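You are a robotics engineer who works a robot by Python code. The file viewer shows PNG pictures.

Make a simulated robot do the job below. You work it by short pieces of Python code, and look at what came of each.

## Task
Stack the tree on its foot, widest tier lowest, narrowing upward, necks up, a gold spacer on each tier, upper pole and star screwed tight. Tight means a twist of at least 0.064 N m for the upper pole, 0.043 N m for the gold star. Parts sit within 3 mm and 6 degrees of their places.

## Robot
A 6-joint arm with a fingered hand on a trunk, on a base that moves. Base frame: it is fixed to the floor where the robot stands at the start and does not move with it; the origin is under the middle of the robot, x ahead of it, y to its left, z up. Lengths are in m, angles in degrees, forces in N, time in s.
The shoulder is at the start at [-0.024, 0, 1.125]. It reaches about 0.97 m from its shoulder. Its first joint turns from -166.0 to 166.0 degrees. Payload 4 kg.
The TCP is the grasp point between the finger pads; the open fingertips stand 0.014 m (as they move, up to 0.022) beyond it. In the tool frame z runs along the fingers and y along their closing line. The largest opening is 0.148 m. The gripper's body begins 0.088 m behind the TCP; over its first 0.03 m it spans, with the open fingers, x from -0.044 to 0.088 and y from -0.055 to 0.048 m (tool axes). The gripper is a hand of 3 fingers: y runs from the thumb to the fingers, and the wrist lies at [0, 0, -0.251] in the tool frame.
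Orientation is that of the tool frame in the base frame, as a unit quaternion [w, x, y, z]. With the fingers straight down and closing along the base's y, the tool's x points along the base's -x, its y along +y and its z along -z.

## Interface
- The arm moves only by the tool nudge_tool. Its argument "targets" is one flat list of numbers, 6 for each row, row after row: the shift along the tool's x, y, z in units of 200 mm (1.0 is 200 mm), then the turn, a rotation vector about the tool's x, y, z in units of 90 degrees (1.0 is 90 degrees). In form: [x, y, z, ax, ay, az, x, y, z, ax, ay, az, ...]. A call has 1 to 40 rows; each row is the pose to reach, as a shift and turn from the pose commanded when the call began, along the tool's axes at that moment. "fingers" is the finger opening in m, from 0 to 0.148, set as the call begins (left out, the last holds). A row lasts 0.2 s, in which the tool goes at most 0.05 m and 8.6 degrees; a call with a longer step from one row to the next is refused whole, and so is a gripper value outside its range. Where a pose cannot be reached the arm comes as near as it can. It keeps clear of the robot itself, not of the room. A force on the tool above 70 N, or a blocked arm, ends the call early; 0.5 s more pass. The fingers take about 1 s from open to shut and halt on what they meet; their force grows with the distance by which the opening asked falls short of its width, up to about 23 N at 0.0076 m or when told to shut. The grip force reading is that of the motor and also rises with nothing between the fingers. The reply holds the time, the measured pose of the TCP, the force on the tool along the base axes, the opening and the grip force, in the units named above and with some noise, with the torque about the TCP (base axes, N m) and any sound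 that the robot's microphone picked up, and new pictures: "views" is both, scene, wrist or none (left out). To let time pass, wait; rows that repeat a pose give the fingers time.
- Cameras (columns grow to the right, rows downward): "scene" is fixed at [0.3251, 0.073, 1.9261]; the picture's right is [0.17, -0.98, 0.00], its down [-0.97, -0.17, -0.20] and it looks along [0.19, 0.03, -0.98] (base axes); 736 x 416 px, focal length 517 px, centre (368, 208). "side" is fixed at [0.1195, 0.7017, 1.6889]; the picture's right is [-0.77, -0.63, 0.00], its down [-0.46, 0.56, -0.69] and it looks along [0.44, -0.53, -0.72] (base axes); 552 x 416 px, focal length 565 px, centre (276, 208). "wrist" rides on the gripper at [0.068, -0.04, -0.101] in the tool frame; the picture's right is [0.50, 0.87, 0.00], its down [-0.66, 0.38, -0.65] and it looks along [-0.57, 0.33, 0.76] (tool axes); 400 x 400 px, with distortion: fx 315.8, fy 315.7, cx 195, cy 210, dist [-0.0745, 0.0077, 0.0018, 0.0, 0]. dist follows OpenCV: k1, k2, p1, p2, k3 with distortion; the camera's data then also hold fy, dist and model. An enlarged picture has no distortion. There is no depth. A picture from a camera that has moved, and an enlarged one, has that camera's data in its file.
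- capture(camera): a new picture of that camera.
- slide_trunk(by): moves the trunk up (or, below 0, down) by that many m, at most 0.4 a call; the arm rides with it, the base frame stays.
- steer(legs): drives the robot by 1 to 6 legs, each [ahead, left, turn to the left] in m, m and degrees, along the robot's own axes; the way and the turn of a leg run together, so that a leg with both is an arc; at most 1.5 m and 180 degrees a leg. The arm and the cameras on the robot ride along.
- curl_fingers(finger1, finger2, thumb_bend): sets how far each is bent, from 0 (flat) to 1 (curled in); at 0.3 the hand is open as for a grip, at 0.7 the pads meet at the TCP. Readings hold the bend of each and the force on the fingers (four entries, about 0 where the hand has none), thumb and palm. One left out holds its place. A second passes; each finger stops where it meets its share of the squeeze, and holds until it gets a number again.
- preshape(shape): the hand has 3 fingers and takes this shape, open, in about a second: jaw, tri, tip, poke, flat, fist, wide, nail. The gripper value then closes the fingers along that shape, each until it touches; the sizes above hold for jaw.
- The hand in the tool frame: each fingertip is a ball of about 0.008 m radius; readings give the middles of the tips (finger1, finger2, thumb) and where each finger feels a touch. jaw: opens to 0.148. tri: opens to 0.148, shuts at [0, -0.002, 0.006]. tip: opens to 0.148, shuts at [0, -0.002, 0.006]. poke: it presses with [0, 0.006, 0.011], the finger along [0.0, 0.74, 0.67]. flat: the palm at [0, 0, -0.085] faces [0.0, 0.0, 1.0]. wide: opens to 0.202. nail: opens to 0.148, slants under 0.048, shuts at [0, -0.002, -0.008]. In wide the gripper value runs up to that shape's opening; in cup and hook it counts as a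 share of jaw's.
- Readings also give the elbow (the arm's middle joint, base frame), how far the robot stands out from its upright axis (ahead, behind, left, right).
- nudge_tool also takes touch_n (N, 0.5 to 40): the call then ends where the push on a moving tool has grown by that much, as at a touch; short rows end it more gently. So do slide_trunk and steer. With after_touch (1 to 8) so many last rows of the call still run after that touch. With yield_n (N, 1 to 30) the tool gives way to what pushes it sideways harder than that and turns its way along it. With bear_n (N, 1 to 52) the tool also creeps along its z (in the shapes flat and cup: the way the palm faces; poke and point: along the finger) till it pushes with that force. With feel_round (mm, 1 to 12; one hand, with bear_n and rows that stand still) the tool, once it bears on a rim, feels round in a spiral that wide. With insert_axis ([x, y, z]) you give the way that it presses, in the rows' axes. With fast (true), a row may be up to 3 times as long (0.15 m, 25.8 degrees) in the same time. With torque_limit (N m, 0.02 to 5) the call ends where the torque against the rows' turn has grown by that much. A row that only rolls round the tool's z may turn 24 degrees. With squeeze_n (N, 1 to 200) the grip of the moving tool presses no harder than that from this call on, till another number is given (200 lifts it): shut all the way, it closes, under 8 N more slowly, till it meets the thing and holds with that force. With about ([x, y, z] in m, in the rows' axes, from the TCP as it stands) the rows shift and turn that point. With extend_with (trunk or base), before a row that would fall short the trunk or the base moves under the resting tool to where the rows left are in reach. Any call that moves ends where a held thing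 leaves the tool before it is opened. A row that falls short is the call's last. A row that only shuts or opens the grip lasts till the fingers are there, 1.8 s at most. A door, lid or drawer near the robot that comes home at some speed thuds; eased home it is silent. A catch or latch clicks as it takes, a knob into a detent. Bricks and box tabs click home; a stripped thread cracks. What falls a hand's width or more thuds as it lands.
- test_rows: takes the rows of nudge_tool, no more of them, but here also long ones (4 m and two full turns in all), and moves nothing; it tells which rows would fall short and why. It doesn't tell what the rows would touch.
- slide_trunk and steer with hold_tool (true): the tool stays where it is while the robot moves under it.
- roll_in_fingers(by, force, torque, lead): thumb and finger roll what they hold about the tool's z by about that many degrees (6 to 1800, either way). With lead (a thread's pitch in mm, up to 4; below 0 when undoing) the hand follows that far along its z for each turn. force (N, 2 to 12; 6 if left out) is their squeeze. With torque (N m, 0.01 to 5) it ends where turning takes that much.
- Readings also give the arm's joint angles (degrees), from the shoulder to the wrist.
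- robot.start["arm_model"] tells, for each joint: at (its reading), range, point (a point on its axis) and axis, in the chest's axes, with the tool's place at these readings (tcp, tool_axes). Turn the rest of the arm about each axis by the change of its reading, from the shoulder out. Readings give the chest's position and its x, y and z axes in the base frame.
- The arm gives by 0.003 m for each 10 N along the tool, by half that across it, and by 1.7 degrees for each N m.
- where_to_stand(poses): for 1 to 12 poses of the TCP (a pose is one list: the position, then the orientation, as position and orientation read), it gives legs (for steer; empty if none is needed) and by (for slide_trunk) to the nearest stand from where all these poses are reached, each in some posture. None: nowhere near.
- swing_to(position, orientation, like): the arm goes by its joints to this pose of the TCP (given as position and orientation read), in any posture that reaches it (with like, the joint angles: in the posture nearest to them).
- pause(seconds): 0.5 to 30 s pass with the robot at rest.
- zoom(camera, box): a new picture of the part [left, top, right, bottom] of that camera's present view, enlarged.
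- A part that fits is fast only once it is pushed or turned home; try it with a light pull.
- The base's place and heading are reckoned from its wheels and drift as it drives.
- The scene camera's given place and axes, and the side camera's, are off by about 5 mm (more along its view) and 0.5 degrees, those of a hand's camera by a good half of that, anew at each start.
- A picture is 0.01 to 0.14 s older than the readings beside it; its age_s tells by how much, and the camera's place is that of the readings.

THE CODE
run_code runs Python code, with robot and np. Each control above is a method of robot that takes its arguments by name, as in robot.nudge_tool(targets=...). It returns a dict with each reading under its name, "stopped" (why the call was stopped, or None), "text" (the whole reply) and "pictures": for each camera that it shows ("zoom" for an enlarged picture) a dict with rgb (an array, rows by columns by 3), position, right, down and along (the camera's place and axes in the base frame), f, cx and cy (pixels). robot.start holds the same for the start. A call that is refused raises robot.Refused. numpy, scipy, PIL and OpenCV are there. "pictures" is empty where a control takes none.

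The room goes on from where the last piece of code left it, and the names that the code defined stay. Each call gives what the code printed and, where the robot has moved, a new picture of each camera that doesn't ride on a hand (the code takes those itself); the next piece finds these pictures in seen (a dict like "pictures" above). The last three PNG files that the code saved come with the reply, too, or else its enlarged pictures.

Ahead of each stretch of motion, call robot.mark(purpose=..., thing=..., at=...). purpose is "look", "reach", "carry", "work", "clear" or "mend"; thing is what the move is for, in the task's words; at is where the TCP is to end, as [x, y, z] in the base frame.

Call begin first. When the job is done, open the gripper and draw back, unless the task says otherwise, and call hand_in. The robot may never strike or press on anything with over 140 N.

Request:
begin()

```text
The code runs in /workdir/runs/start0.
t: 0.0
position: [0.3452, 0.0172, 1.1084]
orientation: [0.0, 0.0, 1.0, 0.0]
wrist_force: [-0.3, 0.5, -0.4]
ft_torque: [0.01, -0.02, -0.01]
grip_width: 0.1479
grip_force: 0.0
shape: jaw
bend: [0.3, 0.3, 0.3]
finger forces: [0.0, 0.0, 0.0, 0.0, 0.0, 0.0]
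fingertips: [[0.0718, 0.0413, 0.0058], [-0.0711, 0.0416, 0.006], [0.0012, -0.0816, 0.0069]]
joint angles: [-3.1, -5.5, 0.0, 117.9, -0.5, 60.1, -86.7]
elbow: [0.027, -0.003, 1.4986]
trunk travel left (down, up): [-0.275, 0.042]
robot x, y, heading: [-0.0012, 0.001, 0.1]
stands out: [0.428, 0.278, 0.348, 0.26]
chest position: [-0.0548, 0.0004, 1.1302]
chest axes: [[0.9912, 0.0, -0.1322], [0.0, 1.0, 0.0], [0.1322, 0.0, 0.9912]]
at 0 s; pictures: scene, side
```

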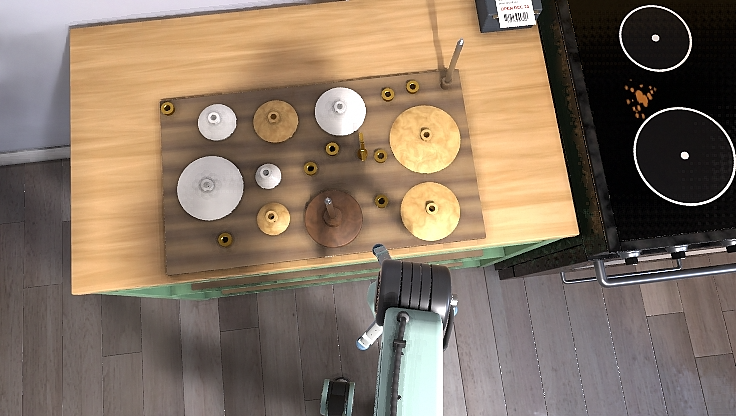

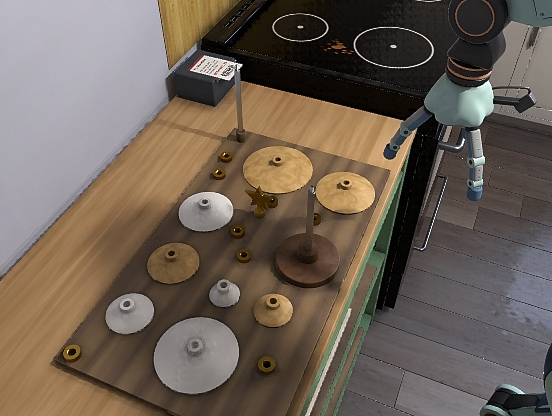

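```python
import json
for k,v in robot.start.items():
    if k not in('pictures','text'): print(k,v)
for c,p in robot.start['pictures'].items():
    print(c,{k:v for k,v in p.items() if k!='rgb'})
from PIL import Image
def save(p,n):
    Image.fromarray(p['rgb']).save(n)
Z={}
Z['s1']=robot.zoom(camera='scene',box=[150,60,330,290])['pictures']['zoom']
Z['s2']=robot.zoom(camera='scene',box=[290,30,500,260])['pictures']['zoom']
for k,p in Z.items(): print(k,p['rgb'].shape,{a:b for a,b in p.items() if a!='rgb'}); save(p,k+'.png')
```

```text
stopped None
t 0.0
position [0.3452, 0.0172, 1.1084]
orientation [0.0, 0.0, 1.0, 0.0]
wrist_force [-0.3, 0.5, -0.4]
ft_torque [0.01, -0.02, -0.01]
grip_width 0.1479
grip_force 0.0
shape jaw
bend [0.3, 0.3, 0.3]
finger forces [0.0, 0.0, 0.0, 0.0, 0.0, 0.0]
fingertips [[0.0718, 0.0413, 0.0058], [-0.0711, 0.0416, 0.006], [0.0012, -0.0816, 0.0069]]
joint angles [-3.1, -5.5, 0.0, 117.9, -0.5, 60.1, -86.7]
elbow [0.027, -0.003, 1.4986]
trunk travel left (down, up) [-0.275, 0.042]
robot x, y, heading [-0.0012, 0.001, 0.1]
stands out [0.428, 0.278, 0.348, 0.26]
chest position [-0.0548, 0.0004, 1.1302]
chest axes [[0.9912, 0.0, -0.1322], [0.0, 1.0, 0.0], [0.1322, 0.0, 0.9912]]
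arm_model {'at': [-3.05, -5.52, 0.0, 117.87, -0.47, 60.06, -86.74], 'range': [[-164.0, 164.0], [-84.0, 118.0], [0.0, 0.0], [2.0, 147.0], [-164.0, 164.0], [-115.0, 115.0], [-172.0, 172.0]], 'point': [[0.03, 0.0, -0.1675], [0.03, 0.0, 0.0], [0.0192, -0.0006, 0.1118], [0.0318, 0.0001, 0.3763], [0.1484, 0.0063, 0.3694], [0.3654, 0.0179, 0.2801], [0.3747, 0.0179, 0.2107]], 'axis': [[0.0, 0.0, -1.0], [-0.0532, 0.9986, 0.0], [0.0, 0.0, 0.0], [-0.0532, 0.9986, 0.0], [0.9236, 0.0492, -0.3802], [-0.0563, 0.9984, -0.0075], [0.1323, 0.0, -0.9912]], 'slides': [False, False, False, False, False, False, False], 'tcp': [0.3986, 0.0179, 0.0316], 'tool_axes': [[-0.9912, 0.0, -0.1323], [0.0, 1.0, 0.0], [0.1323, 0.0, -0.9912]]}
scene {'position': array([0.3251, 0.073 , 1.9261]), 'right': array([ 0.1731, -0.9849,  0.    ]), 'down': array([-0.9654, -0.1696, -0.1979]), 'along': array([ 0.1949,  0.0343, -0.9802]), 'f': 516.7, 'cx': 368.0, 'cy': 208.0, 'age_s': 0.121}
wrist {'position': array([ 0.2777, -0.0207,  1.2094]), 'right': array([-4.994e-01,  8.663e-01, -4.000e-04]), 'down': array([0.656 , 0.3784, 0.6531]), 'along': array([ 0.5659,  0.3259, -0.7573]), 'f': 315.8, 'cx': 195.0, 'cy': 210.0, 'fy': 315.7, 'dist': array([-0.0745,  0.0077,  0.0018,  0.    ,  0.    ]), 'model': 'radial', 'age_s': 0.018}
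side {'position': array([0.1195, 0.7017, 1.6889]), 'right': array([-0.7726, -0.6349,  0.    ]), 'down': array([-0.4601,  0.5598, -0.6891]), 'along': array([ 0.4375, -0.5324, -0.7247]), 'f': 564.6, 'cx': 276.0, 'cy': 208.0, 'age_s': 0.11}
s1 (416, 736, 3) {'position': array([0.3251, 0.073 , 1.9261]), 'right': array([ 0.1731, -0.9849,  0.    ]), 'down': array([-0.9654, -0.1696, -0.1979]), 'along': array([ 0.1949,  0.0343, -0.9802]), 'f': 934.6, 'cx': 599.5, 'cy': 267.7, 'age_s': 0.121}
s2 (416, 736, 3) {'position': array([0.3251, 0.073 , 1.9261]), 'right': array([ 0.1731, -0.9849,  0.    ]), 'down': array([-0.9654, -0.1696, -0.1979]), 'along': array([ 0.1949,  0.0343, -0.9802]), 'f': 934.6, 'cx': 319.2, 'cy': 321.9, 'age_s': 0.121}
at 0 s; pictures: s1.png, s2.png
```

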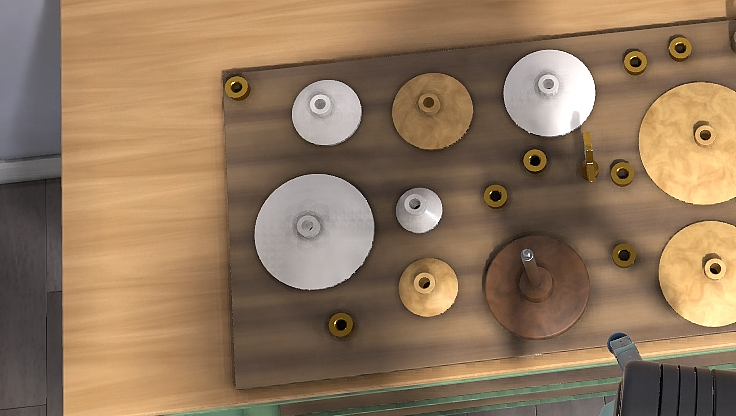

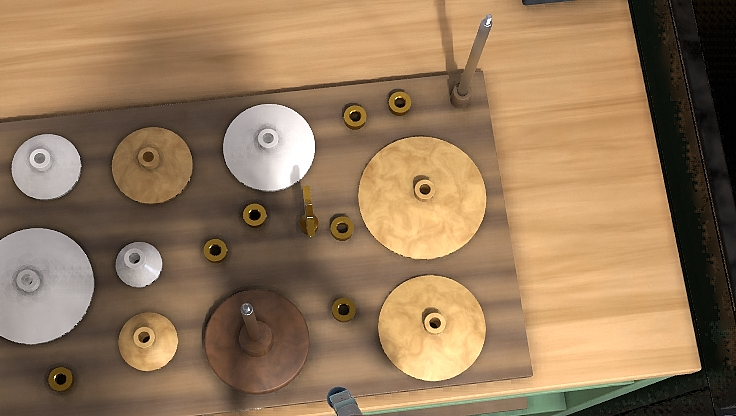

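```python
def zm(cam,cx,cy,s=6,name=None):
    W,H=(736,416) if cam=='scene' else ((552,416) if cam=='side' else (400,400))
    w,h=W/s,H/s
    l=min(max(cx-w/2,0),W-w); t=min(max(cy-h/2,0),H-h)
    p=robot.zoom(camera=cam,box=[l,t,l+w,t+h])['pictures']['zoom']
    if name: save(p,name+'.png'); Z[name]=p
    return p
zm('side',308,235,3.5,'foot_side'); zm('side',240,103,4.5,'pole_side'); zm('side',258,210,6,'star_side')
for k in ['foot_side','pole_side','star_side']: print({a:b for a,b in Z[k].items() if a in('f','cx','cy')})
```

```text
{'f': 1975.1, 'cx': 164.1, 'cy': 113.6}
{'f': 2542.0, 'cx': 438.1, 'cy': 680.7}
{'f': 3384.4, 'cx': 383.9, 'cy': 196.0}
at 0 s; pictures: foot_side.png, pole_side.png, star_side.png
```

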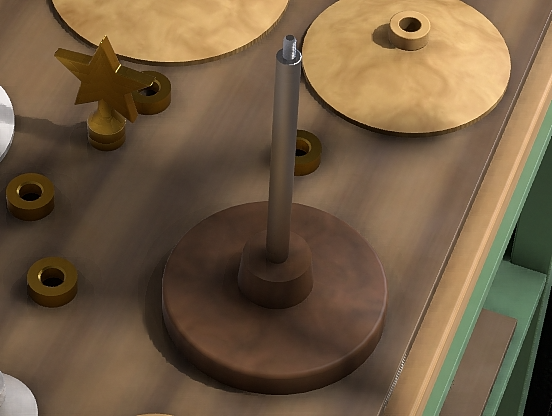

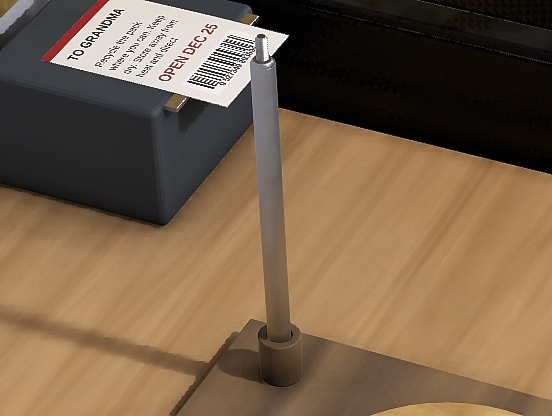

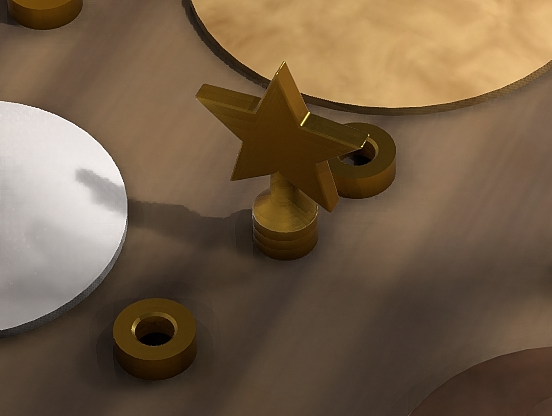

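```python
zm('side',200,340,4,'t_a'); zm('side',240,295,4.5,'t_b'); zm('side',305,182,3.5,'t_c')
```

```text
at 0 s; pictures: t_a.png, t_b.png, t_c.png
```

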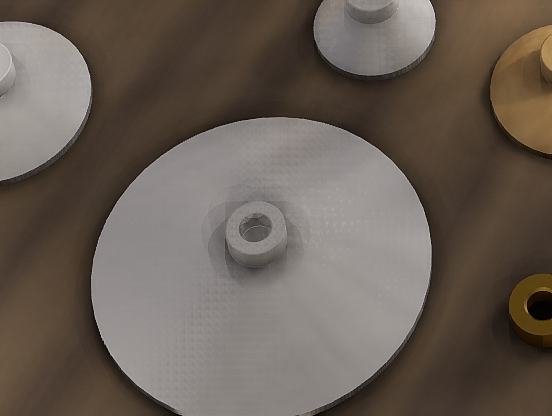

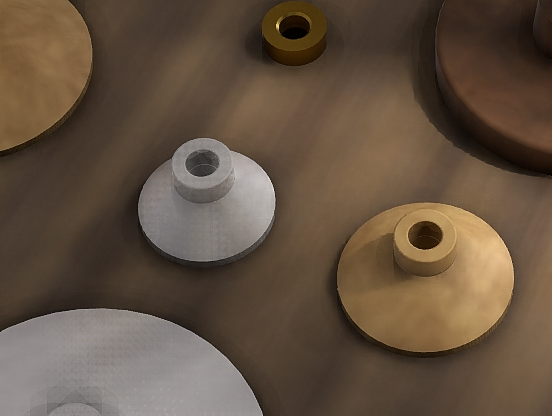

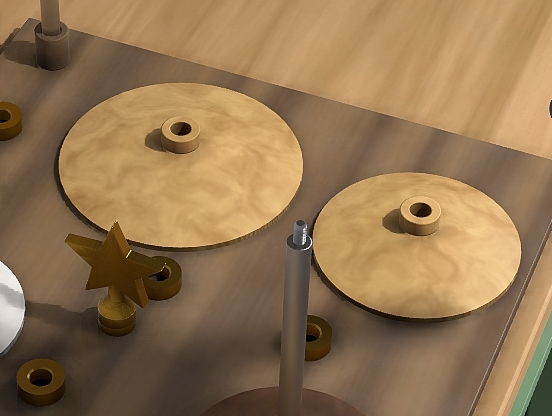

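```python
zm('scene',333,215,6,'foot_sc'); zm('scene',350,155,6,'star_sc'); zm('scene',430,68,6,'pole_sc')
```

```text
at 0 s; pictures: foot_sc.png, star_sc.png, pole_sc.png
```

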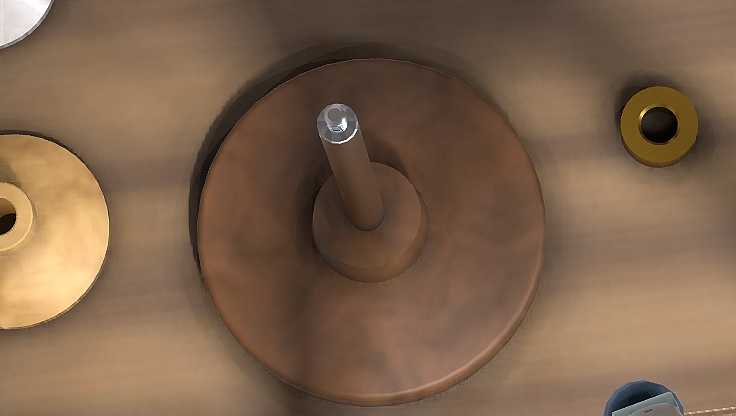

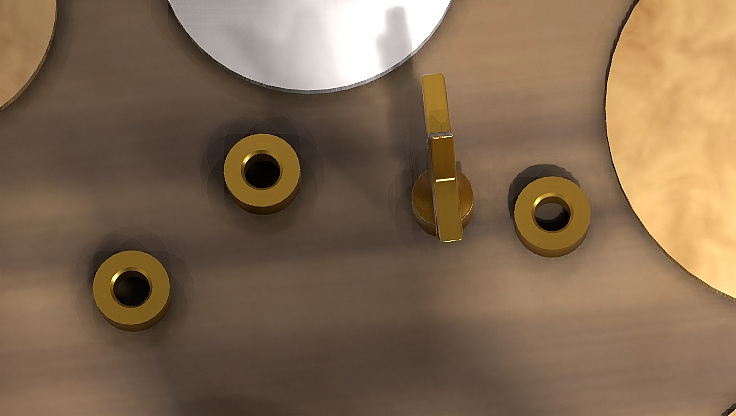

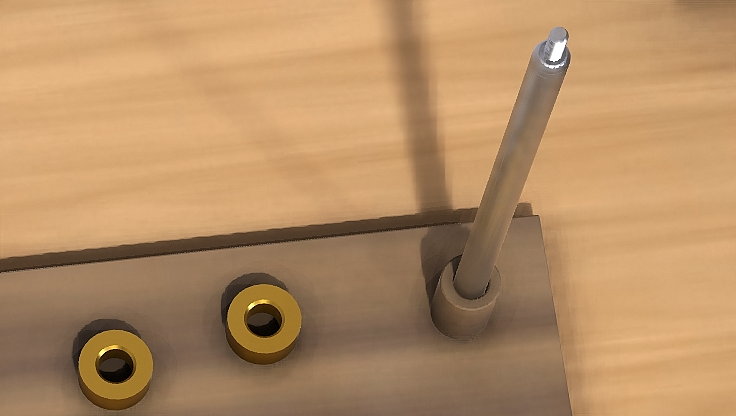

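```python
w=robot.capture(camera='wrist')['pictures']['wrist']; Z['w0']=w
Image.fromarray(w['rgb']).resize((800,800),Image.LANCZOS).save('w0.png')
def ray(p,u,v):
    d=np.array(p['along'])+(u-p['cx'])/p['f']*np.array(p['right'])+(v-p['cy'])/p['f']*np.array(p['down'])
    return np.array(p['position']),d/np.linalg.norm(d)
def tri(rs):
    A=np.zeros((3,3));b=np.zeros(3)
    for o,d in rs:
        M=np.eye(3)-np.outer(d,d);A+=M;b+=M@o
    x=np.linalg.solve(A,b)
    return x,[np.linalg.norm(np.cross(x-o,d)) for o,d in rs]
def proj(p,X):
    X=np.atleast_2d(X)-np.array(p['position'])
    z=X@np.array(p['along'])
    return np.stack([p['cx']+p['f']*(X@np.array(p['right']))/z,p['cy']+p['f']*(X@np.array(p['down']))/z],-1)
def onz(p,u,v,z):
    o,d=ray(p,u,v); return o+d*(z-o[2])/d[2]
np.set_printoptions(precision=4,suppress=True,linewidth=160)
print('stud top',tri([ray(Z['foot_sc'],335.5,114),ray(Z['foot_side'],290.5,38)]))
print('pole shoulder',tri([ray(Z['foot_sc'],337.5,124),ray(Z['foot_side'],289,57)]))
print('hub top',tri([ray(Z['foot_sc'],367,214),ray(Z['foot_side'],277,256)]))
print('up stud top',tri([ray(Z['pole_sc'],558,35),ray(Z['pole_side'],262,38)]))
print('up shoulder',tri([ray(Z['pole_sc'],552,57),ray(Z['pole_side'],263,62)]))
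print('cup top',tri([ray(Z['pole_sc'],471,281),ray(Z['pole_side'],280,336)]))
print('spacer top',tri([ray(Z['star_sc'],262,170),ray(Z['star_side'],154,329)]))
print('star tip',tri([ray(Z['star_sc'],441,135),ray(Z['star_side'],284,66)]))
print('corner',tri([ray(Z['pole_sc'],538,215),ray(Z['pole_side'],251,319)]))
```

```text
stud top (array([0.4916, 0.1706, 1.0634]), [np.float64(0.008401815160673199), np.float64(0.008401815160673126)])
pole shoulder (array([0.4913, 0.171 , 1.0516]), [np.float64(0.008244383689279699), np.float64(0.008244383689279523)])
hub top (array([0.4907, 0.1719, 0.9096]), [np.float64(0.00867172398978521), np.float64(0.008671723989785548)])
up stud top (array([ 0.8233, -0.0146,  1.064 ]), [np.float64(0.011159377942781898), np.float64(0.011159377942782232)])
up shoulder (array([ 0.8237, -0.015 ,  1.051 ]), [np.float64(0.01091078071515661), np.float64(0.010910780715156934)])
cup top (array([ 0.8229, -0.0138,  0.8943]), [np.float64(0.01172312861168737), np.float64(0.01172312861168755)])
spacer top (array([0.6362, 0.2019, 0.882 ]), [np.float64(0.009560904122370744), np.float64(0.009560904122370541)])
star tip (array([0.6363, 0.1371, 0.9505]), [np.float64(0.01043704661701201), np.float64(0.010437046617012028)])
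corner (array([ 0.8646, -0.0362,  0.8706]), [np.float64(0.011783751287086463), np.float64(0.011783751287086475)])
at 0 s; pictures: w0.png
```

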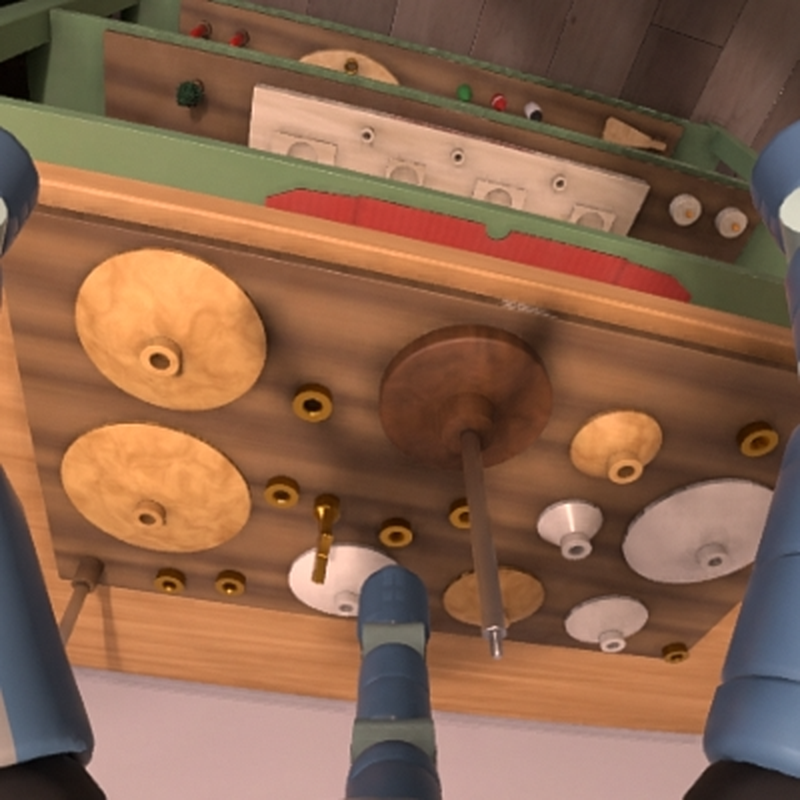

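```python
import cv2
from scipy.ndimage import map_coordinates, gaussian_filter
from scipy.optimize import least_squares
from scipy.spatial.transform import Rotation as Rot
S0=robot.start['pictures']
px={ # neck/top centre: scene, side, wrist(800 px picture)
'A':((426,134),(277.5,160),(149,514)),'B':((207,185),(195,345),(713,558)),'C':((431,208),(346,182),(159,360)),
'D':((339,106),(204,202),(346,603)),'E':((273,117),(171,253),None),'F':((213,118),(127,302),(613,641)),
'G':((271,215),(272.5,301),(626,470)),'H':((266,172),(223.5,284.5),(577,547)),
's1':((167,107),(71,352),(676,652)),'s2':((225,239),(266.5,363),(760,440)),'s3':((311,168),(243.5,255),None),'s4':((332,148.5),(237.5,230),(396,533)),
's5':((380.5,155.5),(271,200),(281,492)),'s6':((381.5,200),None,(313,404)),'s7':((388,93.5),(218,174),(230,582)),'s8':((412.5,86),(225,156),(169,581))}
for k,(a,b,c) in px.items():
    if b: print(k,*tri([ray(S0['scene'],*a),ray(S0['side'],*b)]))
ZZ={}
for k,(a,b,c) in px.items():
    big=k in 'ABC'
    ZZ[k,'scene']=zm('scene',a[0],a[1]+(3 if len(k)==1 else 0),5 if big else 6)
    if b: ZZ[k,'side']=zm('side',b[0],b[1]+(8 if len(k)==1 else 0),4.5 if big else 6)
ims=[]
for k in 'ABCDEFGH':
    ims.append(cv2.resize(ZZ[k,'side']['rgb'],(414,312),interpolation=cv2.INTER_AREA))
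Image.fromarray(np.vstack([np.hstack(ims[:4]),np.hstack(ims[4:])])).save('m.png')
```

```text
A [0.6945 0.013  0.899 ] [np.float64(0.011158609460883082), np.float64(0.011158609460882835)]
B [0.511  0.4356 0.9056] [np.float64(0.007830155985959483), np.float64(0.007830155985959458)]
C [ 0.5414 -0.0197  0.9021] [np.float64(0.009701806219327947), np.float64(0.009701806219327631)]
D [0.7233 0.2023 0.9033] [np.float64(0.010198696103609298), np.float64(0.010198696103609562)]
E [0.6754 0.3329 0.9073] [np.float64(0.008991373022682662), np.float64(0.008991373022682518)]
F [0.6503 0.453  0.9136] [np.float64(0.00831864298676691), np.float64(0.0083186429867669)]
G [0.472  0.2951 0.9035] [np.float64(0.009000225835094624), np.float64(0.009000225835094779)]
H [0.5572 0.323  0.9053] [np.float64(0.009162350209709118), np.float64(0.009162350209709003)]
s1 [0.6643 0.5634 0.8885] [np.float64(0.009879891077968545), np.float64(0.009879891077968387)]
s2 [0.4114 0.3808 0.8869] [np.float64(0.007500508329696536), np.float64(0.007500508329696585)]
s3 [0.5882 0.2385 0.8794] [np.float64(0.009053954998744706), np.float64(0.009053954998744727)]
s4 [0.6361 0.2024 0.8832] [np.float64(0.009593966147490302), np.float64(0.009593966147490718)]
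s5 [0.6389 0.0995 0.8817] [np.float64(0.009726454963186023), np.float64(0.009726454963185914)]
s7 [0.7803 0.1065 0.8756] [np.float64(0.010906134306335679), np.float64(0.01090613430633573)]
s8 [0.8055 0.0572 0.8786] [np.float64(0.010666221127662393), np.float64(0.010666221127662415)]
at 0 s; pictures: m.png
```

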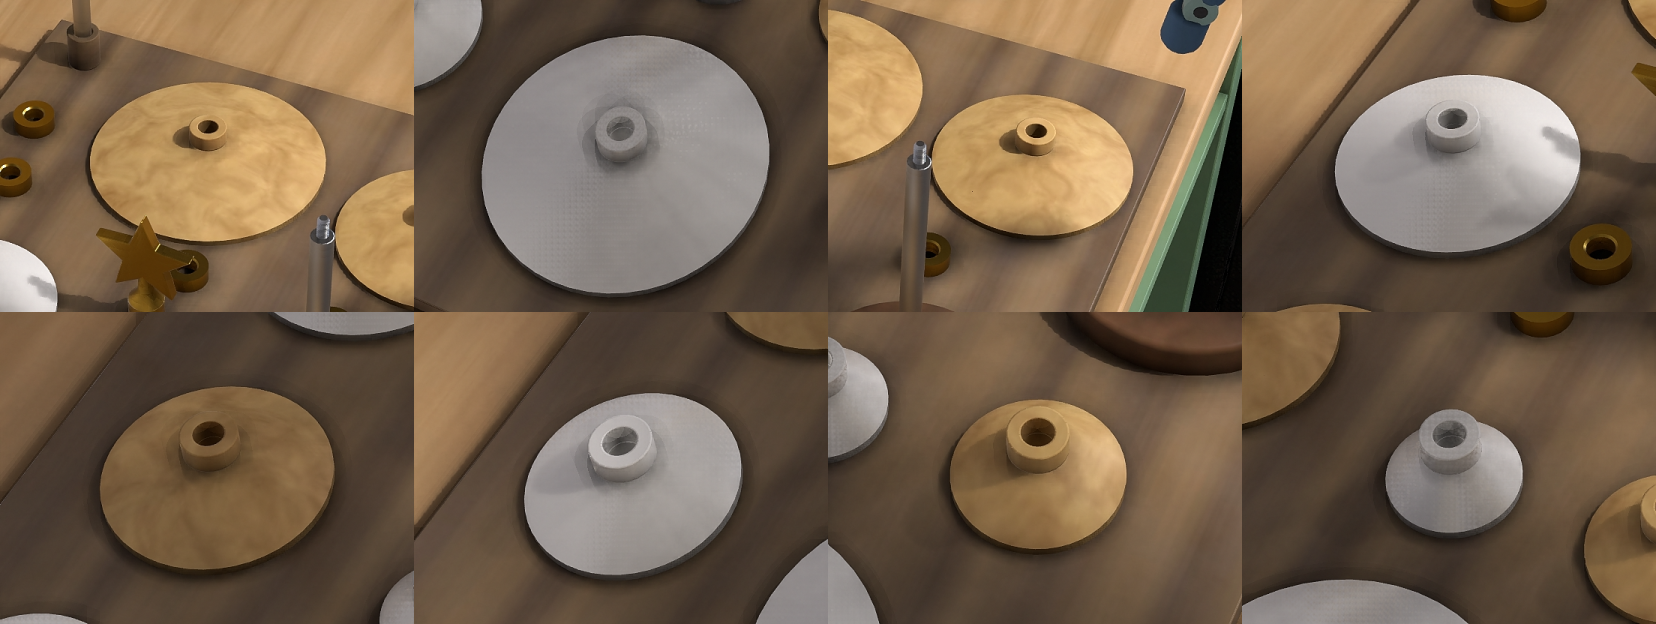

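```python
from PIL import ImageDraw
def circ(c,r,n=72,a0=0,a1=360):
    a=np.radians(np.linspace(a0,a1,n,endpoint=False))
    return np.stack([c[0]+r*np.cos(a),c[1]+r*np.sin(a),np.full(n,c[2])],-1)
def edges(p,c,r,w=6,n=72,sign=0,sig=0.9,chan=None):
    if 'fl' not in p: p['fl']=gaussian_filter(p['rgb'].astype(float),(sig,sig,0))
    im=p['fl']; P=proj(p,circ(c,r,n)); P2=proj(p,circ(c,r*1.001,n))
    T=np.roll(P,-1,0)-np.roll(P,1,0); N=np.stack([T[:,1],-T[:,0]],-1); N/=np.linalg.norm(N,axis=1)[:,None]
    N*=np.sign(((P2-P)*N).sum(1))[:,None]
    s=np.arange(-w,w+.01,.25); out=[];st=[]
    H,W=im.shape[:2]
    for q,nn in zip(P,N):
        L=q+s[:,None]*nn-0.5
        if L[:,0].min()<1 or L[:,1].min()<1 or L[:,0].max()>W-2 or L[:,1].max()>H-2: continue
        V=np.stack([map_coordinates(im[:,:,k],[L[:,1],L[:,0]],order=1) for k in range(3)],-1)
        G=np.gradient(V,axis=0)*4
        g=np.linalg.norm(G,axis=1) if sign==0 else sign*G.sum(1)/1.7
        g=gaussian_filter(g,1.5)
        i=np.argmax(g)
        if 1<i<len(s)-2 and g[i]>2.0:
            out.append(q+s[i]*nn); st.append(g[i])
    return np.array(out).reshape(-1,2),np.array(st)
def backz(p,E,z):
    d=np.array(p['along'])+((E[:,0]-p['cx'])/p['f'])[:,None]*np.array(p['right'])+((E[:,1]-p['cy'])/p['f'])[:,None]*np.array(p['down'])
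    o=np.array(p['position']); return o+d*((z-o[2])/d[:,2])[:,None]
def fitc(p,c,r,ws=(12,6,3,2),sign=0,fixr=False,n=90):
    c=np.array(c,float)
    for w in ws:
        E,st=edges(p,c,r,w,n,sign)
        X=backz(p,E,c[2])
        sc=np.linalg.norm(c-p['position'])/p['f']
        f=lambda v:(np.hypot(X[:,0]-v[0],X[:,1]-v[1])-(r if fixr else v[2]))/sc
        o=least_squares(f,[c[0],c[1],r],loss='cauchy',f_scale=0.6,x_scale=1e-3)
        c[:2]=o.x[:2]; r=r if fixr else o.x[2]
    res=f(o.x); ok=abs(res)<1.0
    return c,r,E[ok],np.std(res[ok])
def overlay(p,cs,k=1,pts=()):
    im=Image.fromarray(p['rgb']); 
    if k!=1: im=im.resize((int(im.width*k),int(im.height*k)),Image.LANCZOS)
    d=ImageDraw.Draw(im)
    for c,r in cs:
        for q in proj(p,circ(c,r,48))*k-0.5: d.ellipse([q[0]-.6,q[1]-.6,q[0]+.6,q[1]+.6],fill=(255,0,0))
    for q in pts:
        q=np.array(q)*k-0.5; d.line([q[0]-4,q[1],q[0]+4,q[1]],fill=(0,255,0)); d.line([q[0],q[1]-4,q[0],q[1]+4],fill=(0,255,0))
    return np.array(im)
R0=dict(zip('ABCDEFGH',[.0735,.0665,.060,.0535,.047,.040,.0335,.027]))
OBS={}; ov={'scene':[],'side':[]}
for k,(a,b,c) in px.items():
    for cam,q in (('scene',a),('side',b)):
        if q is None: continue
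        p=ZZ[k,cam]
        if len(k)==1:
            c0=onz(S0[cam],*q,0.905); c1=c0.copy(); c1[2]=0.877
            c1,r1,E1,s1=fitc(p,c1,R0[k],ws=(25,14,8,4,2),sign=-1)
            c0[:2]=c1[:2]*0+c0[:2]
            c2,r2,E2,s2=fitc(p,c0,0.012,ws=(8,4,2,2))
            OBS[k,'rim',cam]=(p,E1); OBS[k,'top',cam]=(p,E2)
            print(k,cam,c1,round(r1,4),len(E1),round(s1,2),c2,round(r2,4),len(E2),round(s2,2))
            o=overlay(p,[(c1,r1),(c2,r2)])
        else:
            c2,r2,E2,s2=fitc(p,onz(S0[cam],*q,0.883),0.0132,ws=(8,4,2,2),sign=-1)
            OBS[k,'top',cam]=(p,E2); print(k,cam,c2,round(r2,4),len(E2),round(s2,2))
            o=overlay(p,[(c2,r2)])
        W=o.shape[1]; ov[cam].append(o[:,W//2-208:W//2+208])
for cam in ov:
    L=ov[cam]+[ov[cam][0]*0]*(16-len(ov[cam]))
    Image.fromarray(np.vstack([np.hstack(L[i:i+4]) for i in range(0,16,4)])).save('m_%s.png'%cam)
```

```text
A scene [0.7027 0.0162 0.877 ] 0.0753 89 0.29 [0.702 0.016 0.905] 0.0118 90 0.19
A side [0.6798 0.0139 0.877 ] 0.0739 87 0.4 [0.6783 0.0155 0.905 ] 0.0114 79 0.38
B scene [0.5192 0.4415 0.877 ] 0.0687 88 0.24 [0.5188 0.4406 0.905 ] 0.012 72 0.29
B side [0.5043 0.4329 0.877 ] 0.0673 90 0.3 [0.5035 0.4332 0.905 ] 0.0115 83 0.34
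C scene [ 0.5497 -0.0185  0.877 ] 0.0614 90 0.25 [ 0.5493 -0.0186  0.905 ] 0.0118 90 0.22
C side [ 0.5293 -0.0193  0.877 ] 0.0604 90 0.38 [ 0.5282 -0.0179  0.905 ] 0.0116 87 0.41
D scene [0.7328 0.2052 0.877 ] 0.0546 90 0.25 [0.7321 0.2047 0.905 ] 0.0118 87 0.27
D side [0.7112 0.1994 0.877 ] 0.0536 90 0.38 [0.7104 0.2007 0.905 ] 0.0114 63 0.42
E scene [0.6863 0.3376 0.877 ] 0.0477 89 0.22 [0.6857 0.3369 0.905 ] 0.0118 85 0.31
E side [0.6669 0.3295 0.877 ] 0.0468 88 0.33 [0.6656 0.33   0.905 ] 0.0115 64 0.32
F scene [0.6628 0.4609 0.877 ] 0.0408 90 0.2 [0.6622 0.46   0.905 ] 0.0118 88 0.21
F side [0.6451 0.4505 0.877 ] 0.04 90 0.26 [0.6488 0.4463 0.905 ] 0.0125 26 0.53
G scene [0.4777 0.2979 0.877 ] 0.0338 88 0.17 [0.4774 0.2973 0.905 ] 0.0118 90 0.21
G side [0.4619 0.2924 0.877 ] 0.0332 90 0.24 [0.4611 0.2931 0.905 ] 0.0114 66 0.37
H scene [0.5647 0.3276 0.877 ] 0.0269 90 0.15 [0.5642 0.327  0.905 ] 0.0117 70 0.25
H side [0.5477 0.3207 0.877 ] 0.0264 79 0.24 [0.5469 0.3216 0.905 ] 0.0118 62 0.29
s1 scene [0.6731 0.5712 0.883 ] 0.0135 90 0.18
s1 side [0.6562 0.5585 0.883 ] 0.0131 90 0.21
s2 scene [0.4177 0.3848 0.883 ] 0.0134 90 0.15
s2 side [0.4039 0.3783 0.883 ] 0.0132 89 0.19
s3 scene [0.5952 0.2427 0.883 ] 0.0134 90 0.17
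s3 side [0.5767 0.2373 0.883 ] 0.0131 73 0.23
s4 scene [0.6452 0.2057 0.883 ] 0.0134 90 0.17
s4 side [0.6253 0.2007 0.883 ] 0.0131 73 0.19
s5 scene [0.6473 0.1024 0.883 ] 0.0134 81 0.17
s5 side [0.6264 0.0966 0.883 ] 0.015 16 0.54
s6 scene [0.5518 0.0844 0.883 ] 0.0134 85 0.2
s7 scene [0.7866 0.1105 0.883 ] 0.0134 90 0.19
s7 side [0.7612 0.1106 0.883 ] 0.0112 20 0.45
s8 scene [0.8132 0.0607 0.883 ] 0.0134 90 0.17
s8 side [0.7885 0.0569 0.883 ] 0.0132 42 0.2
at 0 s; pictures: m_scene.png, m_side.png
```

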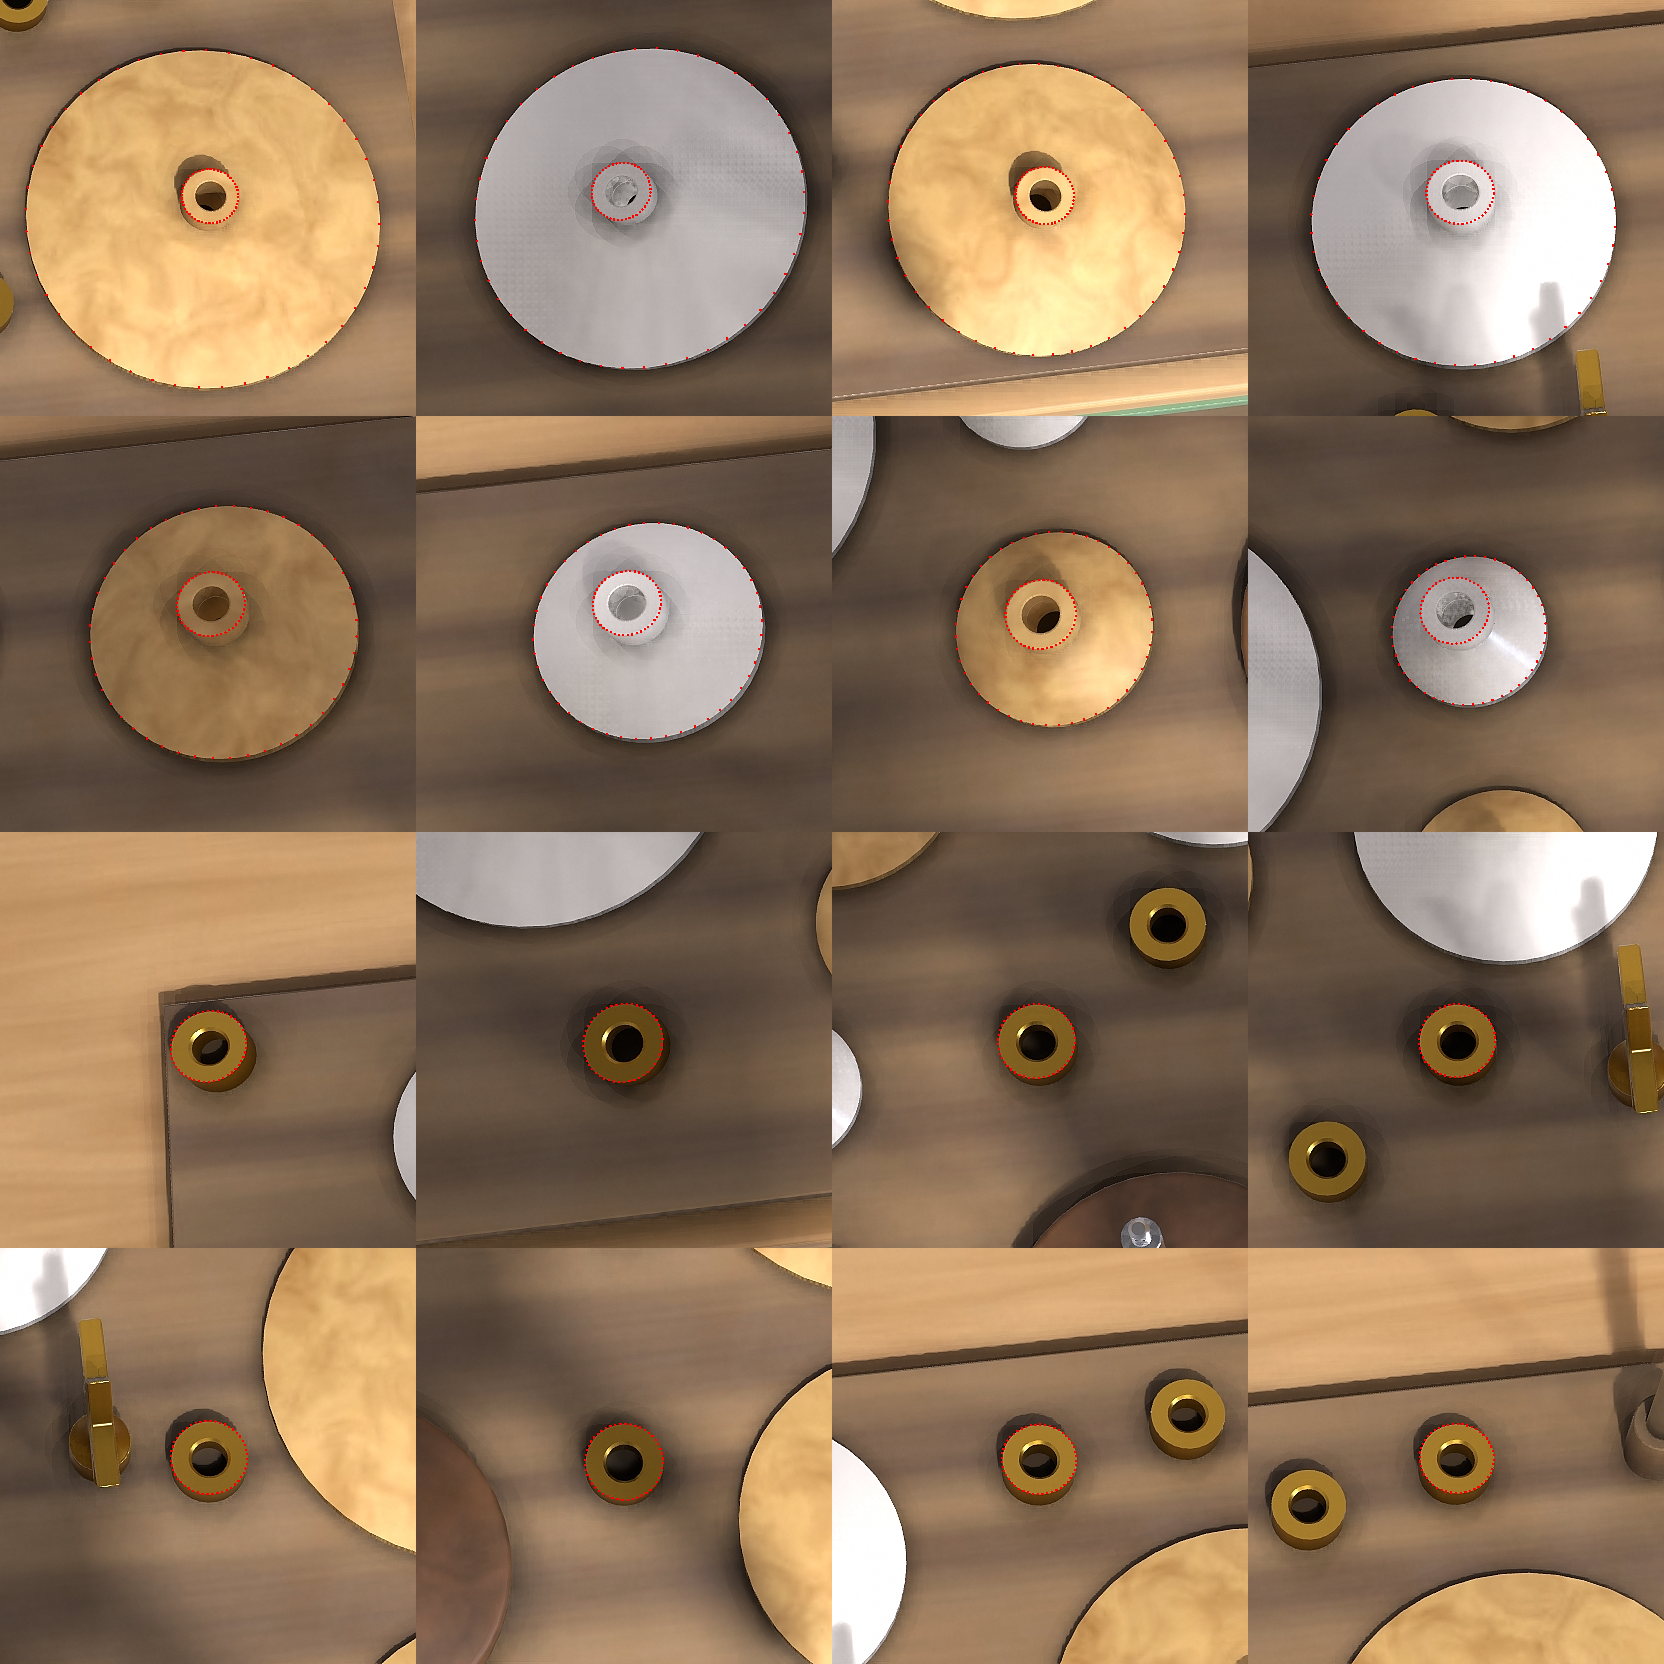

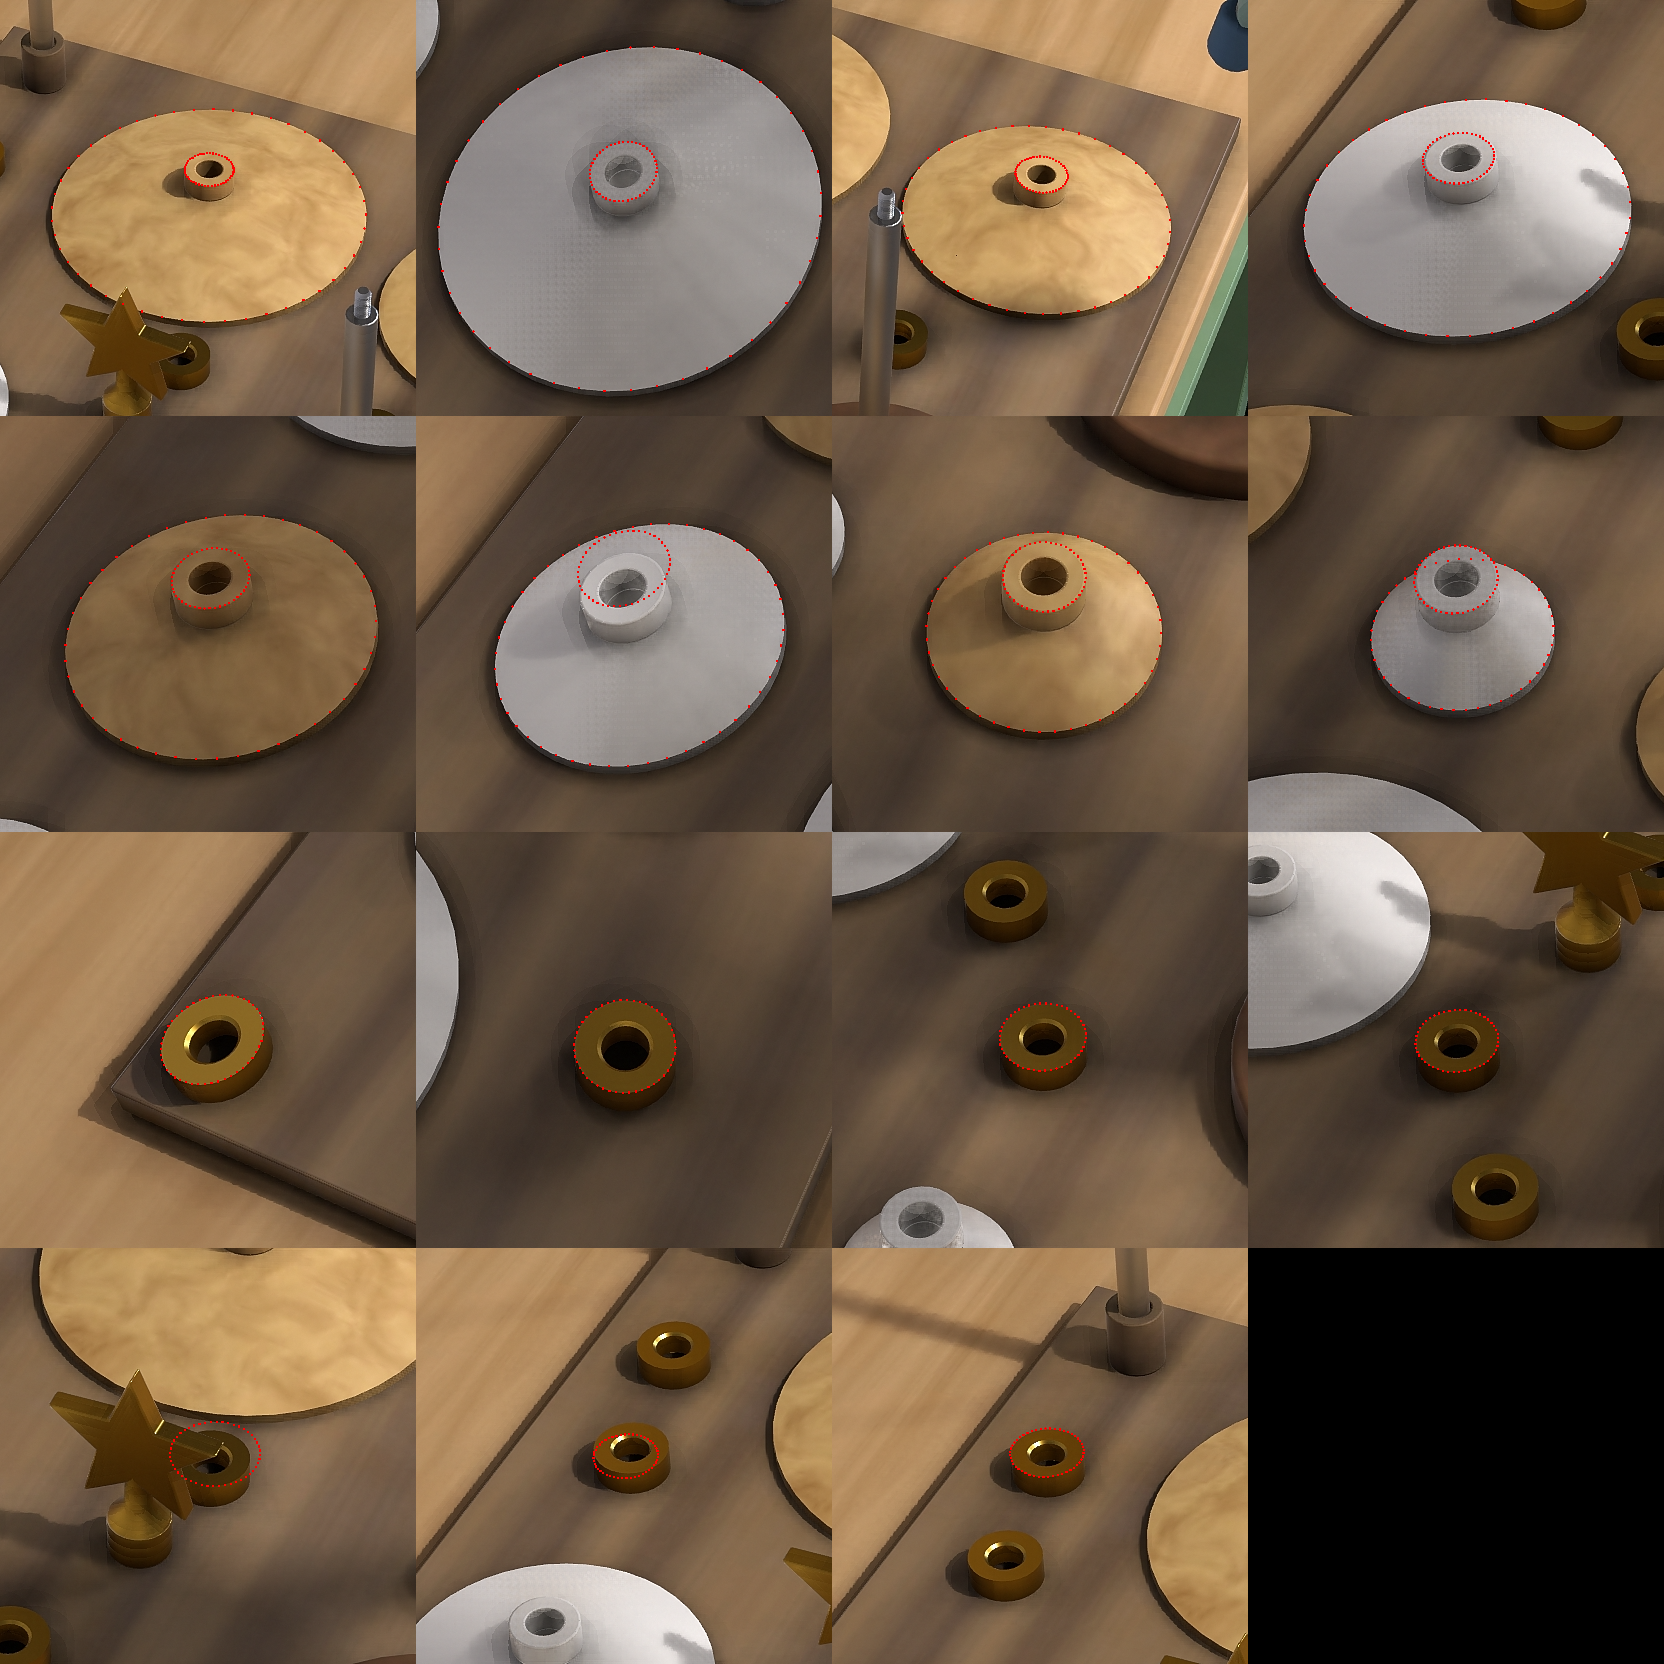

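```python
for k in [('F','top','side'),('s5','top','side'),('s7','top','side')]: OBS.pop(k,None)
L=[]
def undist(w,u,v):
    K=np.array([[w['f'],0,w['cx']],[0,w['fy'],w['cy']],[0,0,1]])
    n=cv2.undistortPoints(np.array([[[u,v]]],float),K,np.array(w['dist']))[0,0]
    d=np.array(w['along'])+n[0]*np.array(w['right'])+n[1]*np.array(w['down'])
    return np.array(w['position']),d/np.linalg.norm(d)
for k,(a,b,c) in px.items():
    if c is None or k in('D',): continue
    big=len(k)==1
    p=zm('wrist',c[0]/2,c[1]/2-(12 if big else 0),3 if k in 'ABC' else 5); ZZ[k,'w0']=p
    o,d=undist(w,c[0]/2,c[1]/2)
    z=0.905 if big else 0.883
    c0=o+d*(z-o[2])/d[2]; cs=[]
    if big:
        c1=c0.copy();c1[2]=.877
        c1,r1,E1,s1=fitc(p,c1,R0[k],ws=(16,10,6,4,2),sign=-1); OBS[k,'rim','w0']=(p,E1); cs.append((c1,r1))
        print(k,c1,round(r1,4),len(E1),round(s1,2))
    c2,r2,E2,s2=fitc(p,c0,0.0117 if big else .0132,ws=(5,3,2,2),sign=0 if big else -1); OBS[k,'top','w0']=(p,E2); cs.append((c2,r2))
    print('   ',k,c2,round(r2,4),len(E2),round(s2,2))
    L.append(overlay(p,cs))
L+= [L[0]*0]*(16-len(L))
Image.fromarray(np.vstack([np.hstack(L[i:i+4]) for i in range(0,16,4)])).save('m.png')
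```

```text
A [0.6834 0.0026 0.877 ] 0.073 90 0.38
    A [0.6715 0.0023 0.905 ] 0.0139 40 0.54
B [0.5062 0.4176 0.877 ] 0.067 69 0.34
    B [0.5034 0.4115 0.905 ] 0.0095 47 0.45
C [ 0.5353 -0.0313  0.877 ] 0.0597 90 0.27
    C [ 0.5333 -0.0315  0.905 ] 0.0113 90 0.29
F [0.6455 0.4358 0.877 ] 0.0397 82 0.41
    F [0.6388 0.4282 0.905 ] 0.012 37 0.53
G [0.4656 0.2773 0.877 ] 0.0329 79 0.29
    G [0.4644 0.2752 0.905 ] 0.0117 88 0.41
H [0.5503 0.306  0.877 ] 0.0261 72 0.29
    H [0.5456 0.3002 0.905 ] 0.0116 23 0.57
    s1 [0.6497 0.5329 0.883 ] 0.0105 26 0.4
    s2 [0.4039 0.3601 0.883 ] 0.0137 6 0.4
    s4 [0.6244 0.1848 0.883 ] 0.0137 6 0.34
    s5 [0.6244 0.084  0.883 ] 0.0132 24 0.37
    s6 [0.5374 0.0688 0.883 ] 0.013 90 0.19
    s7 [0.7579 0.0912 0.883 ] 0.0142 26 0.41
    s8 [0.7839 0.0442 0.883 ] 0.0135 28 0.46
at 0 s; pictures: m.png
```

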